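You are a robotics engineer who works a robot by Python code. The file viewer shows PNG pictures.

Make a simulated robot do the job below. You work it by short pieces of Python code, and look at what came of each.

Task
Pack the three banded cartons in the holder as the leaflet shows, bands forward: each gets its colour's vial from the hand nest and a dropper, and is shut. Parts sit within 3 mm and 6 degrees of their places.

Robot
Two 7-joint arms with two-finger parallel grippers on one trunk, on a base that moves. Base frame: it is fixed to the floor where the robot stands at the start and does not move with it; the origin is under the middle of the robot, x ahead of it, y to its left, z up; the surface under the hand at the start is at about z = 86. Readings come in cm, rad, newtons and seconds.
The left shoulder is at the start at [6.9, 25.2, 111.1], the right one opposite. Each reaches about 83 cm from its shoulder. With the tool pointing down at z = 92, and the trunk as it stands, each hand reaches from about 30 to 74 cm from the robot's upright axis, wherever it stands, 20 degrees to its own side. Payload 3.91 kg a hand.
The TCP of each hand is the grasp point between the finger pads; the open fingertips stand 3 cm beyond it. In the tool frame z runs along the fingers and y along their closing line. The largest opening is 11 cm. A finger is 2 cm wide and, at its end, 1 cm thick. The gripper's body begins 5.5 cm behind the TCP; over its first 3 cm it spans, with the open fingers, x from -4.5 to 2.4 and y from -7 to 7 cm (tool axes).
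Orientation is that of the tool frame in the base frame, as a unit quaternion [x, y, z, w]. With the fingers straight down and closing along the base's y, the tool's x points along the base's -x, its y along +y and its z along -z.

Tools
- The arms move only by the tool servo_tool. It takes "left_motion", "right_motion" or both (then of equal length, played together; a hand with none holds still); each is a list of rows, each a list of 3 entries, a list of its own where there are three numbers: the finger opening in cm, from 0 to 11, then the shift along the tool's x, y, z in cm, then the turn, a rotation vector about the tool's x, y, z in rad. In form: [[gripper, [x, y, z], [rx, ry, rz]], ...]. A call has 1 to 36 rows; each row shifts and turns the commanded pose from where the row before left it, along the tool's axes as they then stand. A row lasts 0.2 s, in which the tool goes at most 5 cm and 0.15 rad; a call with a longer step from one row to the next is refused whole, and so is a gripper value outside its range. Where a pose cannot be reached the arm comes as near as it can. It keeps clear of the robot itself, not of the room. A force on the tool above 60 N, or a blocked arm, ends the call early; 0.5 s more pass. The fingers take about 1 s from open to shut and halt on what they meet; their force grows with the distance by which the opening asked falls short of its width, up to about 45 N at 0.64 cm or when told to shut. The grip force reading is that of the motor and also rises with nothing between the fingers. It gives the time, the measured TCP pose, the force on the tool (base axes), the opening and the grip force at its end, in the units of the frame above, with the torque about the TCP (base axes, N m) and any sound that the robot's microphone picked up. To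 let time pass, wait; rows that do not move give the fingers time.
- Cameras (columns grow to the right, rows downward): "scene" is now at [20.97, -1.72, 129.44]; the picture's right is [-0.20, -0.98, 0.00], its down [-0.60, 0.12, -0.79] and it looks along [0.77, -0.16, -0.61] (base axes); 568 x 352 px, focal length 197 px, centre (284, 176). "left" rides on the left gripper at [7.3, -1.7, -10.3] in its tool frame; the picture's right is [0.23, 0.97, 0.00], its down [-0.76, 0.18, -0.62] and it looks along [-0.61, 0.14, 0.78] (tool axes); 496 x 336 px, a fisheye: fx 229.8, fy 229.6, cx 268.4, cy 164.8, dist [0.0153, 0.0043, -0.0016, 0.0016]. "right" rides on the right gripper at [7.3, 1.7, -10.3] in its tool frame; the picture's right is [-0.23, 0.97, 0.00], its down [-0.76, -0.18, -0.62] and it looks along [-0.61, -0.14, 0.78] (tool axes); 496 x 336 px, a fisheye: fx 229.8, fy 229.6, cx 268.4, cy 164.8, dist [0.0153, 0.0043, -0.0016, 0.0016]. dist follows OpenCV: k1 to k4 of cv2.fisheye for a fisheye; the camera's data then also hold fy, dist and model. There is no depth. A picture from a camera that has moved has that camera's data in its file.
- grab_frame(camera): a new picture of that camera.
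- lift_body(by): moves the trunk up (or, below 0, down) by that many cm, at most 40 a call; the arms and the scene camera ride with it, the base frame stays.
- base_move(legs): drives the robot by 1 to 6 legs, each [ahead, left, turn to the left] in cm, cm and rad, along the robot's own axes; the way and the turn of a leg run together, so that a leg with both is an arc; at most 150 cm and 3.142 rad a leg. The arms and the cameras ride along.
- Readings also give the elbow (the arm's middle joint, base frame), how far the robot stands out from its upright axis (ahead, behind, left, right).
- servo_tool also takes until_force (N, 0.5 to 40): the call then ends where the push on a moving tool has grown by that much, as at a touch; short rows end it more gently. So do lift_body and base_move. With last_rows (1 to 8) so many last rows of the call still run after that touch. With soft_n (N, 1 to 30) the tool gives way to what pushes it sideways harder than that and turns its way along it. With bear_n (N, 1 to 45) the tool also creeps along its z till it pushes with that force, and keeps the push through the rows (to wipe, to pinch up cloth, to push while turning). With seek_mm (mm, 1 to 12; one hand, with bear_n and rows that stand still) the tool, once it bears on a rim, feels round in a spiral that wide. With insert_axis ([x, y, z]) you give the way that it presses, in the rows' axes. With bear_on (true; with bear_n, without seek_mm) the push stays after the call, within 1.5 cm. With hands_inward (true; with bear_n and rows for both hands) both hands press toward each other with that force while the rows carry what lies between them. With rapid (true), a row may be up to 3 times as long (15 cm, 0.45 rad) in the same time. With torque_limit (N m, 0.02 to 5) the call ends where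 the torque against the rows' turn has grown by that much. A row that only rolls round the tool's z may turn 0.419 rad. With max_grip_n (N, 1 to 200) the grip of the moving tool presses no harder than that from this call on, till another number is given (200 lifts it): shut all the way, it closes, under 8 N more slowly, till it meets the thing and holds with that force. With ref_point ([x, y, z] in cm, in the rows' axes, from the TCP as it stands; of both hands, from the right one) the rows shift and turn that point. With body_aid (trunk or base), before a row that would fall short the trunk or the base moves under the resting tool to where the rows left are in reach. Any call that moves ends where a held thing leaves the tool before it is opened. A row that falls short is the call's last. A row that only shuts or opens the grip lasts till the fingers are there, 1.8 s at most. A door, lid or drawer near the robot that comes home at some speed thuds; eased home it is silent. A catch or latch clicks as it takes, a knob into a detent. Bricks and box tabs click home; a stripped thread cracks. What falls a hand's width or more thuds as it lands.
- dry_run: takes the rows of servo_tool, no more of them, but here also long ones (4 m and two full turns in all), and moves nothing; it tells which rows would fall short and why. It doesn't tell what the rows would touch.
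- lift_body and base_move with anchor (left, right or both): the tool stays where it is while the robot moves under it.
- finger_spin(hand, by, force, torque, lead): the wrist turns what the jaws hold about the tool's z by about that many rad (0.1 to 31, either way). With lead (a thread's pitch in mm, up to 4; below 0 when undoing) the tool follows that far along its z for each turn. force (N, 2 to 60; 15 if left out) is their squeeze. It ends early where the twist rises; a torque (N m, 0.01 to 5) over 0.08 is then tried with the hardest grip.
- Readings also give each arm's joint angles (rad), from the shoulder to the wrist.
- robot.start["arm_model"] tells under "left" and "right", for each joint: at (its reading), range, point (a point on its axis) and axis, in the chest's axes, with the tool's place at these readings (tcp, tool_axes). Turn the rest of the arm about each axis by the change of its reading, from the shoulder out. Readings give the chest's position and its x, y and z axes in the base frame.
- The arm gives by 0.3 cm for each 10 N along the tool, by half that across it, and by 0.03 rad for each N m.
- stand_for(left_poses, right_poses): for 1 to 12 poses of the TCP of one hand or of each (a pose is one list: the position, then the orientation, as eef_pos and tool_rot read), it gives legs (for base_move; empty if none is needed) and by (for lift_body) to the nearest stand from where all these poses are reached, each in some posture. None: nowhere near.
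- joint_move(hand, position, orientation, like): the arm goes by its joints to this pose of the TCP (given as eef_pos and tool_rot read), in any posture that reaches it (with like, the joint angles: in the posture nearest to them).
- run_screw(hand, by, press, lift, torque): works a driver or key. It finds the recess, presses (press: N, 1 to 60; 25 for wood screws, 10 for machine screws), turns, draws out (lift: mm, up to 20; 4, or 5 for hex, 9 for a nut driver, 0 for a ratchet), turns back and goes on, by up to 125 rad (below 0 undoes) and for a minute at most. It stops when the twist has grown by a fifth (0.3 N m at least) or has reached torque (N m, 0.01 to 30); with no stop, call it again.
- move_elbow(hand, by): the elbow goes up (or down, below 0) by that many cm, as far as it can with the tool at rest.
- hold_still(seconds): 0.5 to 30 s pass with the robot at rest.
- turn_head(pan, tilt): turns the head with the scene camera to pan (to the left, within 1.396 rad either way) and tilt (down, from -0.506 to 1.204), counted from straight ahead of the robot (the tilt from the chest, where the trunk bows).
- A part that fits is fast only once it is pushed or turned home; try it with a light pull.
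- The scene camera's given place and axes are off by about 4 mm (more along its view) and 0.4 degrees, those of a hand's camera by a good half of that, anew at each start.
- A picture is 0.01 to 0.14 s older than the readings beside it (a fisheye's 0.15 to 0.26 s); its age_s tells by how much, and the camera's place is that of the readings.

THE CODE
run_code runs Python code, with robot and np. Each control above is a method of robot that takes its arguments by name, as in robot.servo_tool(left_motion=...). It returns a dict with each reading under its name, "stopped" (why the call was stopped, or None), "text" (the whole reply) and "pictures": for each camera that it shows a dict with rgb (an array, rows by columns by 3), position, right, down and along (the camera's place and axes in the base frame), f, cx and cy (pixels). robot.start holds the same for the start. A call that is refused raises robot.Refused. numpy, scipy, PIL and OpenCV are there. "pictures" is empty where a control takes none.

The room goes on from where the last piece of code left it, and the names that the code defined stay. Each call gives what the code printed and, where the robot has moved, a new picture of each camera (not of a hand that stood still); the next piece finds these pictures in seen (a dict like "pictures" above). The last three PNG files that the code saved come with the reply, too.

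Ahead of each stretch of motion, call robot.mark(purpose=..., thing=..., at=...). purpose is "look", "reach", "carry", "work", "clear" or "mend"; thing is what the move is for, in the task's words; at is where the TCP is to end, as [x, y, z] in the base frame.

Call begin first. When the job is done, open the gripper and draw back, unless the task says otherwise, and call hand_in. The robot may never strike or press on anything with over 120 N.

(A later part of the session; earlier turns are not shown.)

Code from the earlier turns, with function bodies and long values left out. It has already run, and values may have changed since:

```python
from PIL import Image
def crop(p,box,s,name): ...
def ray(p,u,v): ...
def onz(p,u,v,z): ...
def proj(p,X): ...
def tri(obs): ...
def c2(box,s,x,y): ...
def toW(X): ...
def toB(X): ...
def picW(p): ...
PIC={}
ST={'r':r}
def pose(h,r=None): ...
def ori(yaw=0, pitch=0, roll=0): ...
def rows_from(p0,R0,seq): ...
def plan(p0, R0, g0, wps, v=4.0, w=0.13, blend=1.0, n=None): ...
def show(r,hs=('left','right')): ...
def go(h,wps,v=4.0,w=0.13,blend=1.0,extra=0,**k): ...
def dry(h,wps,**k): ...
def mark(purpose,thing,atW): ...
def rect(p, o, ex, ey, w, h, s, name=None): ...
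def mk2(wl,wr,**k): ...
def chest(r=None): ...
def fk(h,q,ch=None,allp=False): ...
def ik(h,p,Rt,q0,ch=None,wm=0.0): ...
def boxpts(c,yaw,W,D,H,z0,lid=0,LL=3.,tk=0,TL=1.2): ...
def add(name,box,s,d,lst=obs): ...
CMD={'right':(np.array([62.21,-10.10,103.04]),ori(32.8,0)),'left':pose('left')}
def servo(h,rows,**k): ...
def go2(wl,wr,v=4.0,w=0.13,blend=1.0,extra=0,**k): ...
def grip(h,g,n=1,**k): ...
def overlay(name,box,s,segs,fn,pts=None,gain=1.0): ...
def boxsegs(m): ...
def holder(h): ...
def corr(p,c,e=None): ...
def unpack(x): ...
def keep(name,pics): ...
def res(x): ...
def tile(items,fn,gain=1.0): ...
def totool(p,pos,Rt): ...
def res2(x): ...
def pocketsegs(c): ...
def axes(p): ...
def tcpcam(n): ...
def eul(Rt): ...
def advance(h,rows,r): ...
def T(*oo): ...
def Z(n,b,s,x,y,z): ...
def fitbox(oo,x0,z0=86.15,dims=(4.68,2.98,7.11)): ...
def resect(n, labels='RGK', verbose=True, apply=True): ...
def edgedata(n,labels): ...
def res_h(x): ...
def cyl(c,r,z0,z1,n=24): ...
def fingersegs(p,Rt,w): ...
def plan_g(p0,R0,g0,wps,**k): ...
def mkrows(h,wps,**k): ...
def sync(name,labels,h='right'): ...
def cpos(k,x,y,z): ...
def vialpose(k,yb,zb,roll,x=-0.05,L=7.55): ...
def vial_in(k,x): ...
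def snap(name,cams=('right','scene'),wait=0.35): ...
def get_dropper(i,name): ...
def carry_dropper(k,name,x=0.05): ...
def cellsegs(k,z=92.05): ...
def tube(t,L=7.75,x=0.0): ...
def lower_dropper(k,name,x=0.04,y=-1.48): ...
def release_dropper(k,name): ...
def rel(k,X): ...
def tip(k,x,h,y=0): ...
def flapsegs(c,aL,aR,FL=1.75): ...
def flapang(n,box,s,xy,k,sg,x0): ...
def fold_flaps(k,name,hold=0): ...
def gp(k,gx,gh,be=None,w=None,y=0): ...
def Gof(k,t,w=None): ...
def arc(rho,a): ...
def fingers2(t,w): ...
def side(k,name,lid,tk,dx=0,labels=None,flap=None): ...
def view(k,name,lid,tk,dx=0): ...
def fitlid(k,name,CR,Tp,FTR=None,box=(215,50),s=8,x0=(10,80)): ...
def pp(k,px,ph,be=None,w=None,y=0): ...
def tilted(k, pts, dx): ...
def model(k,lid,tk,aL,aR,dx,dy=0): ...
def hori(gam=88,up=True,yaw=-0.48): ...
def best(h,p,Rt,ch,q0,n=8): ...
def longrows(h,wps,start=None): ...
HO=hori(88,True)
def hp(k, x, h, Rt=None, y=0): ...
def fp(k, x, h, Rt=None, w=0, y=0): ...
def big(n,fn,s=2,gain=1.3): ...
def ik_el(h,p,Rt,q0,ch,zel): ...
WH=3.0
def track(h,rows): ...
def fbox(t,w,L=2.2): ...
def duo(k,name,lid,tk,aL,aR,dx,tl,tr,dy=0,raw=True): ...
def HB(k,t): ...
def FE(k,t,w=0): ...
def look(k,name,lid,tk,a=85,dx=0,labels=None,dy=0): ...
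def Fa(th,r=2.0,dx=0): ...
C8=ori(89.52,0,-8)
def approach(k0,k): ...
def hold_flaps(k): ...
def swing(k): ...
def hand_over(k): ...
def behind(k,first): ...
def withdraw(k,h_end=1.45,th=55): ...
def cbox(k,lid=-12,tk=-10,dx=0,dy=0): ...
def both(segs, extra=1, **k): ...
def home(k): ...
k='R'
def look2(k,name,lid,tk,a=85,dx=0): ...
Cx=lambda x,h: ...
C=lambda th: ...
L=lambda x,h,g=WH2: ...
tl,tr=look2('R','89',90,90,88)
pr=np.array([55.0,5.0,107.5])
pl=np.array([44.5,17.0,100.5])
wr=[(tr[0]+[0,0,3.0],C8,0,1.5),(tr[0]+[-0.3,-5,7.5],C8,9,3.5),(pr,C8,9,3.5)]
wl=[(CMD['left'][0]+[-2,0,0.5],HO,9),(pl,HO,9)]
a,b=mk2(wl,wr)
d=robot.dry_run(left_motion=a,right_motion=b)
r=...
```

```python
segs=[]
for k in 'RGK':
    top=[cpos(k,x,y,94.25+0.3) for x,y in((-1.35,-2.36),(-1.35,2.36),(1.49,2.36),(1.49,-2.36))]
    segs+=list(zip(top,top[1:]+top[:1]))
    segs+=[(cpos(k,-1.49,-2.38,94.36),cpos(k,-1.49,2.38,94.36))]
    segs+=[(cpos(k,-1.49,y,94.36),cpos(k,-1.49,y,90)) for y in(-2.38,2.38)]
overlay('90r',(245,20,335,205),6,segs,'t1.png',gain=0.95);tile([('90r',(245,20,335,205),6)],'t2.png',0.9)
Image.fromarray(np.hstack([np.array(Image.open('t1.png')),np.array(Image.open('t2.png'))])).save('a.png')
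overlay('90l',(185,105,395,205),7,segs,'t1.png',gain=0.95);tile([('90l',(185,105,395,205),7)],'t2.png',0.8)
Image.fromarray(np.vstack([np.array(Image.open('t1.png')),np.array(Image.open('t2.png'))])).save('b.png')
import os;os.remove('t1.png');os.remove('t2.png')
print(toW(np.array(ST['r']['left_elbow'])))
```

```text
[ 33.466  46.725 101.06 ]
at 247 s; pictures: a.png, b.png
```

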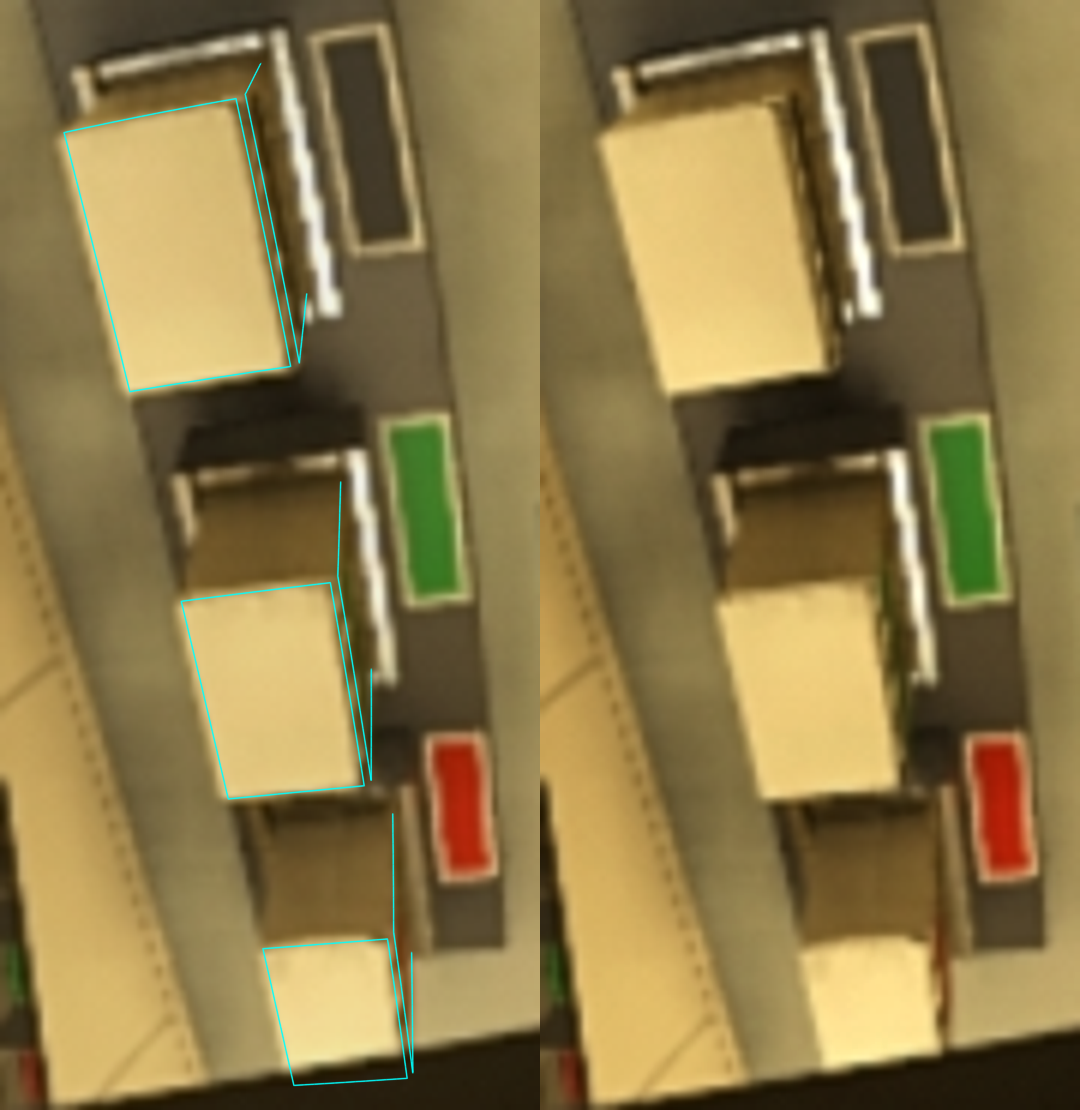

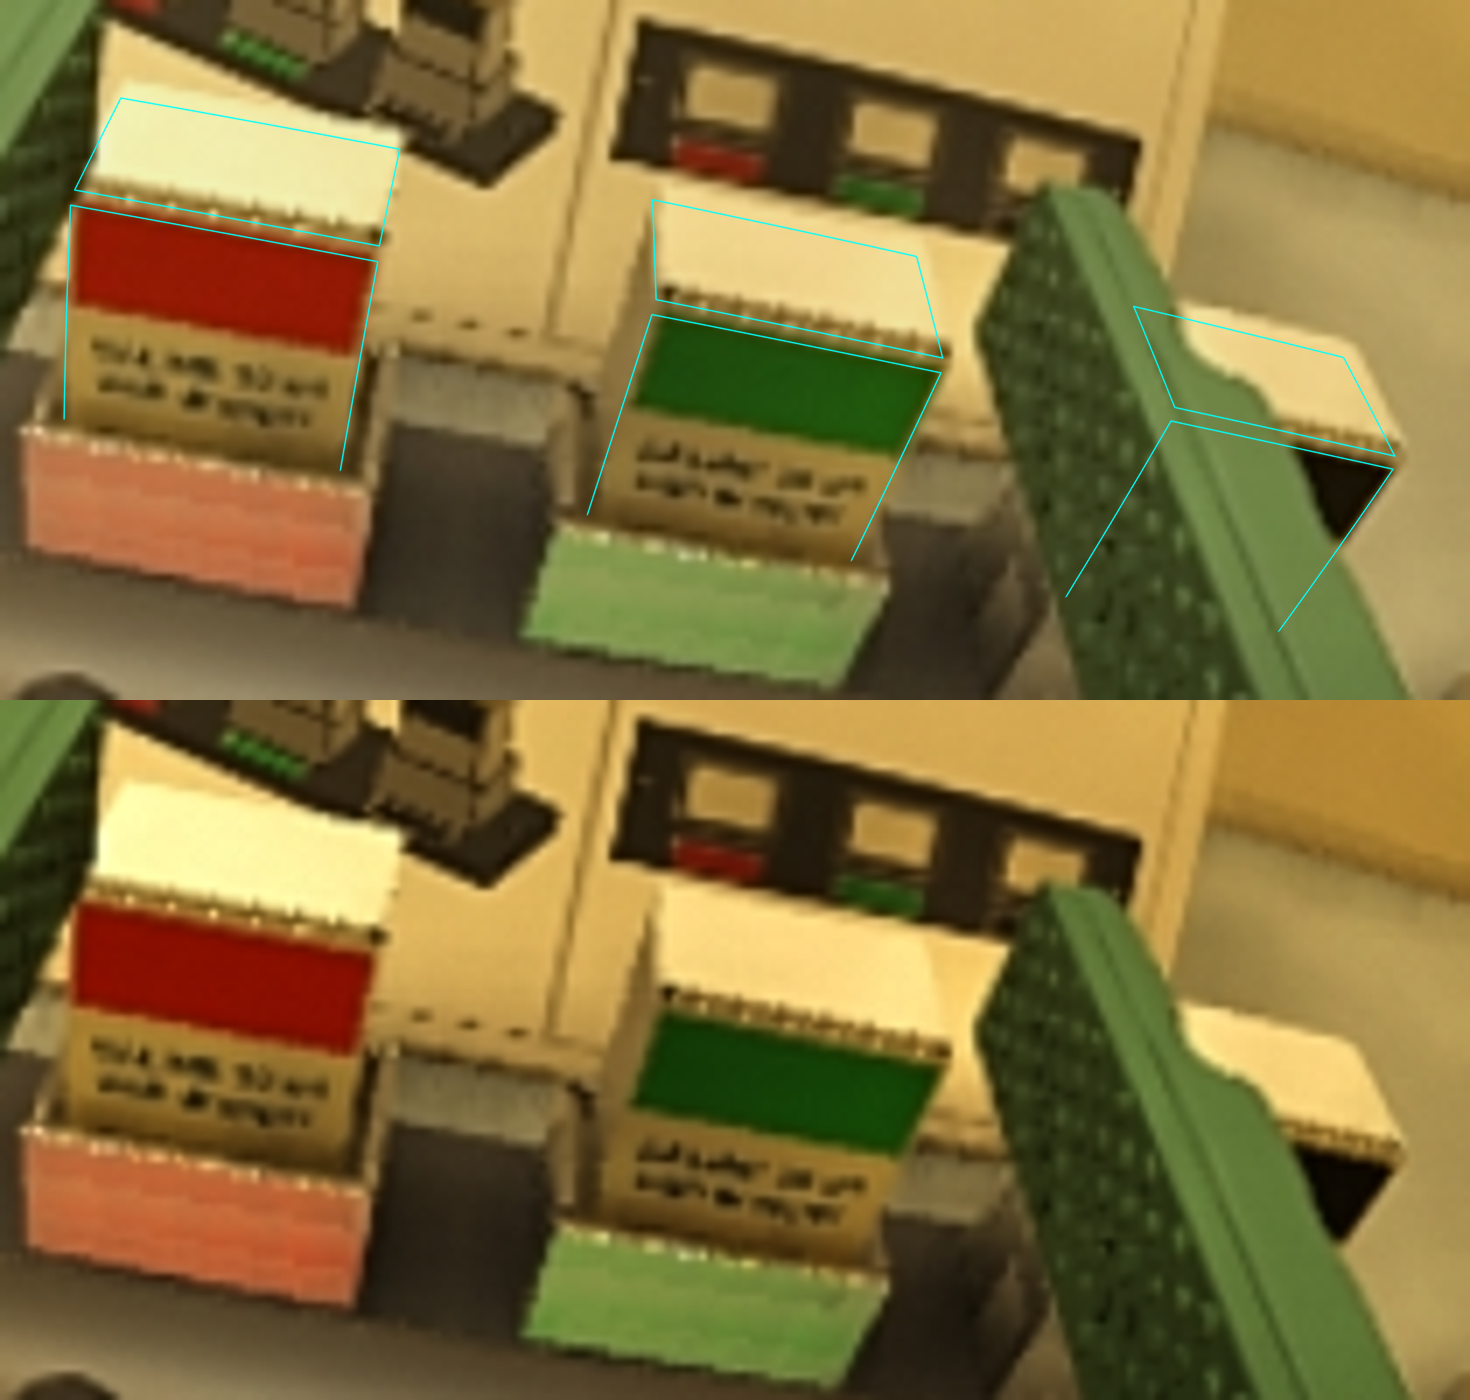

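```python
r=robot.hold_still(seconds=4)
snap('91',('right','left','scene'))
tile([('90l',(185,105,335,185),5),('91l',(185,105,335,185),5)],'a.png',0.85)
tile([('63s',(0,110,420,352),2),('91s',(0,110,420,352),2)],'b.png',1.1)
d=np.abs(PIC['90l']['rgb'][110:185,190:330].astype(int)-PIC['91l']['rgb'][110:185,190:330]).mean(2)
print(d.mean(),np.percentile(d,99),d.max())
```

```text
7.100126984126984 42.00333333333341 133.66666666666666
at 251 s; pictures: scene, a.png, b.png
```

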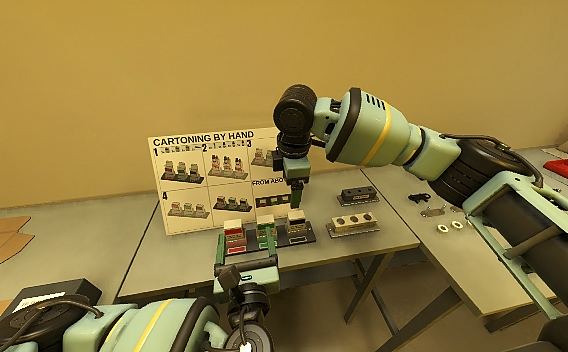

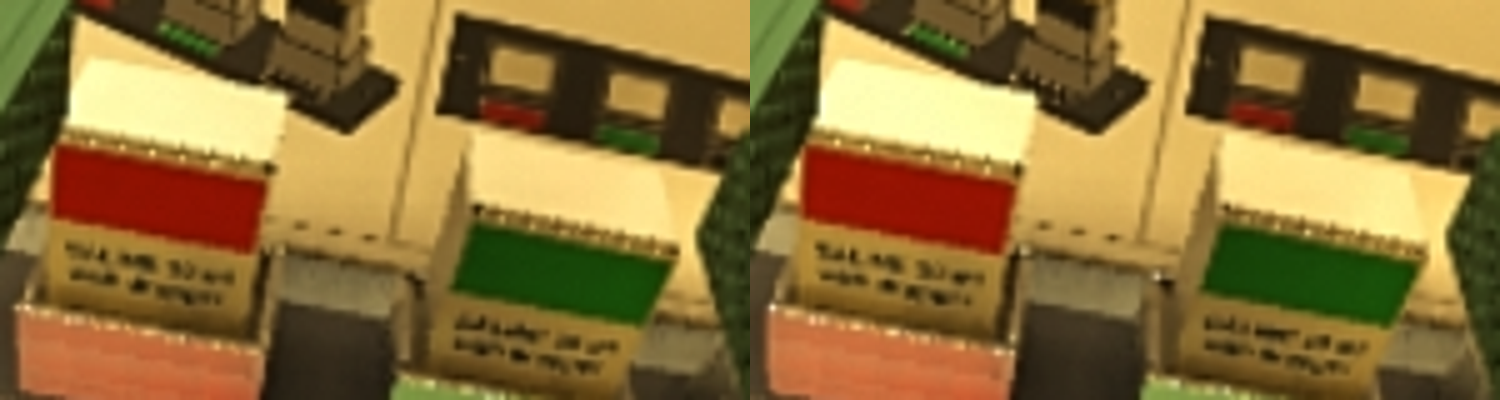

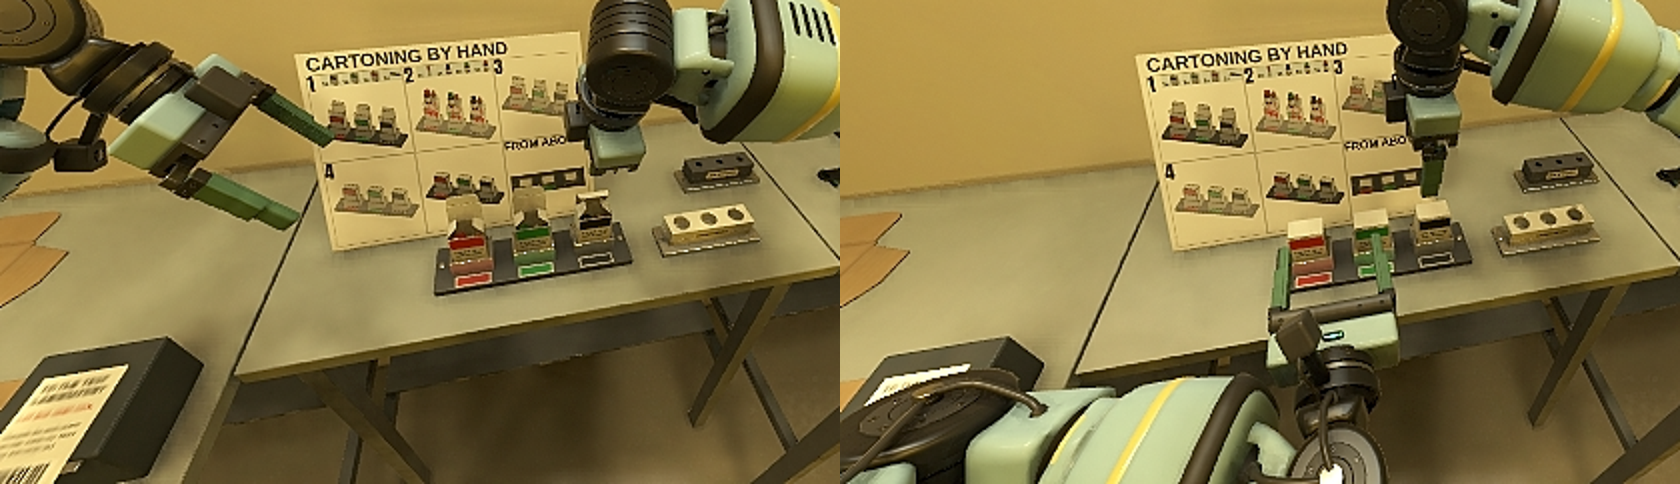

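Request:
hand_in()

```text
Handed in.
```

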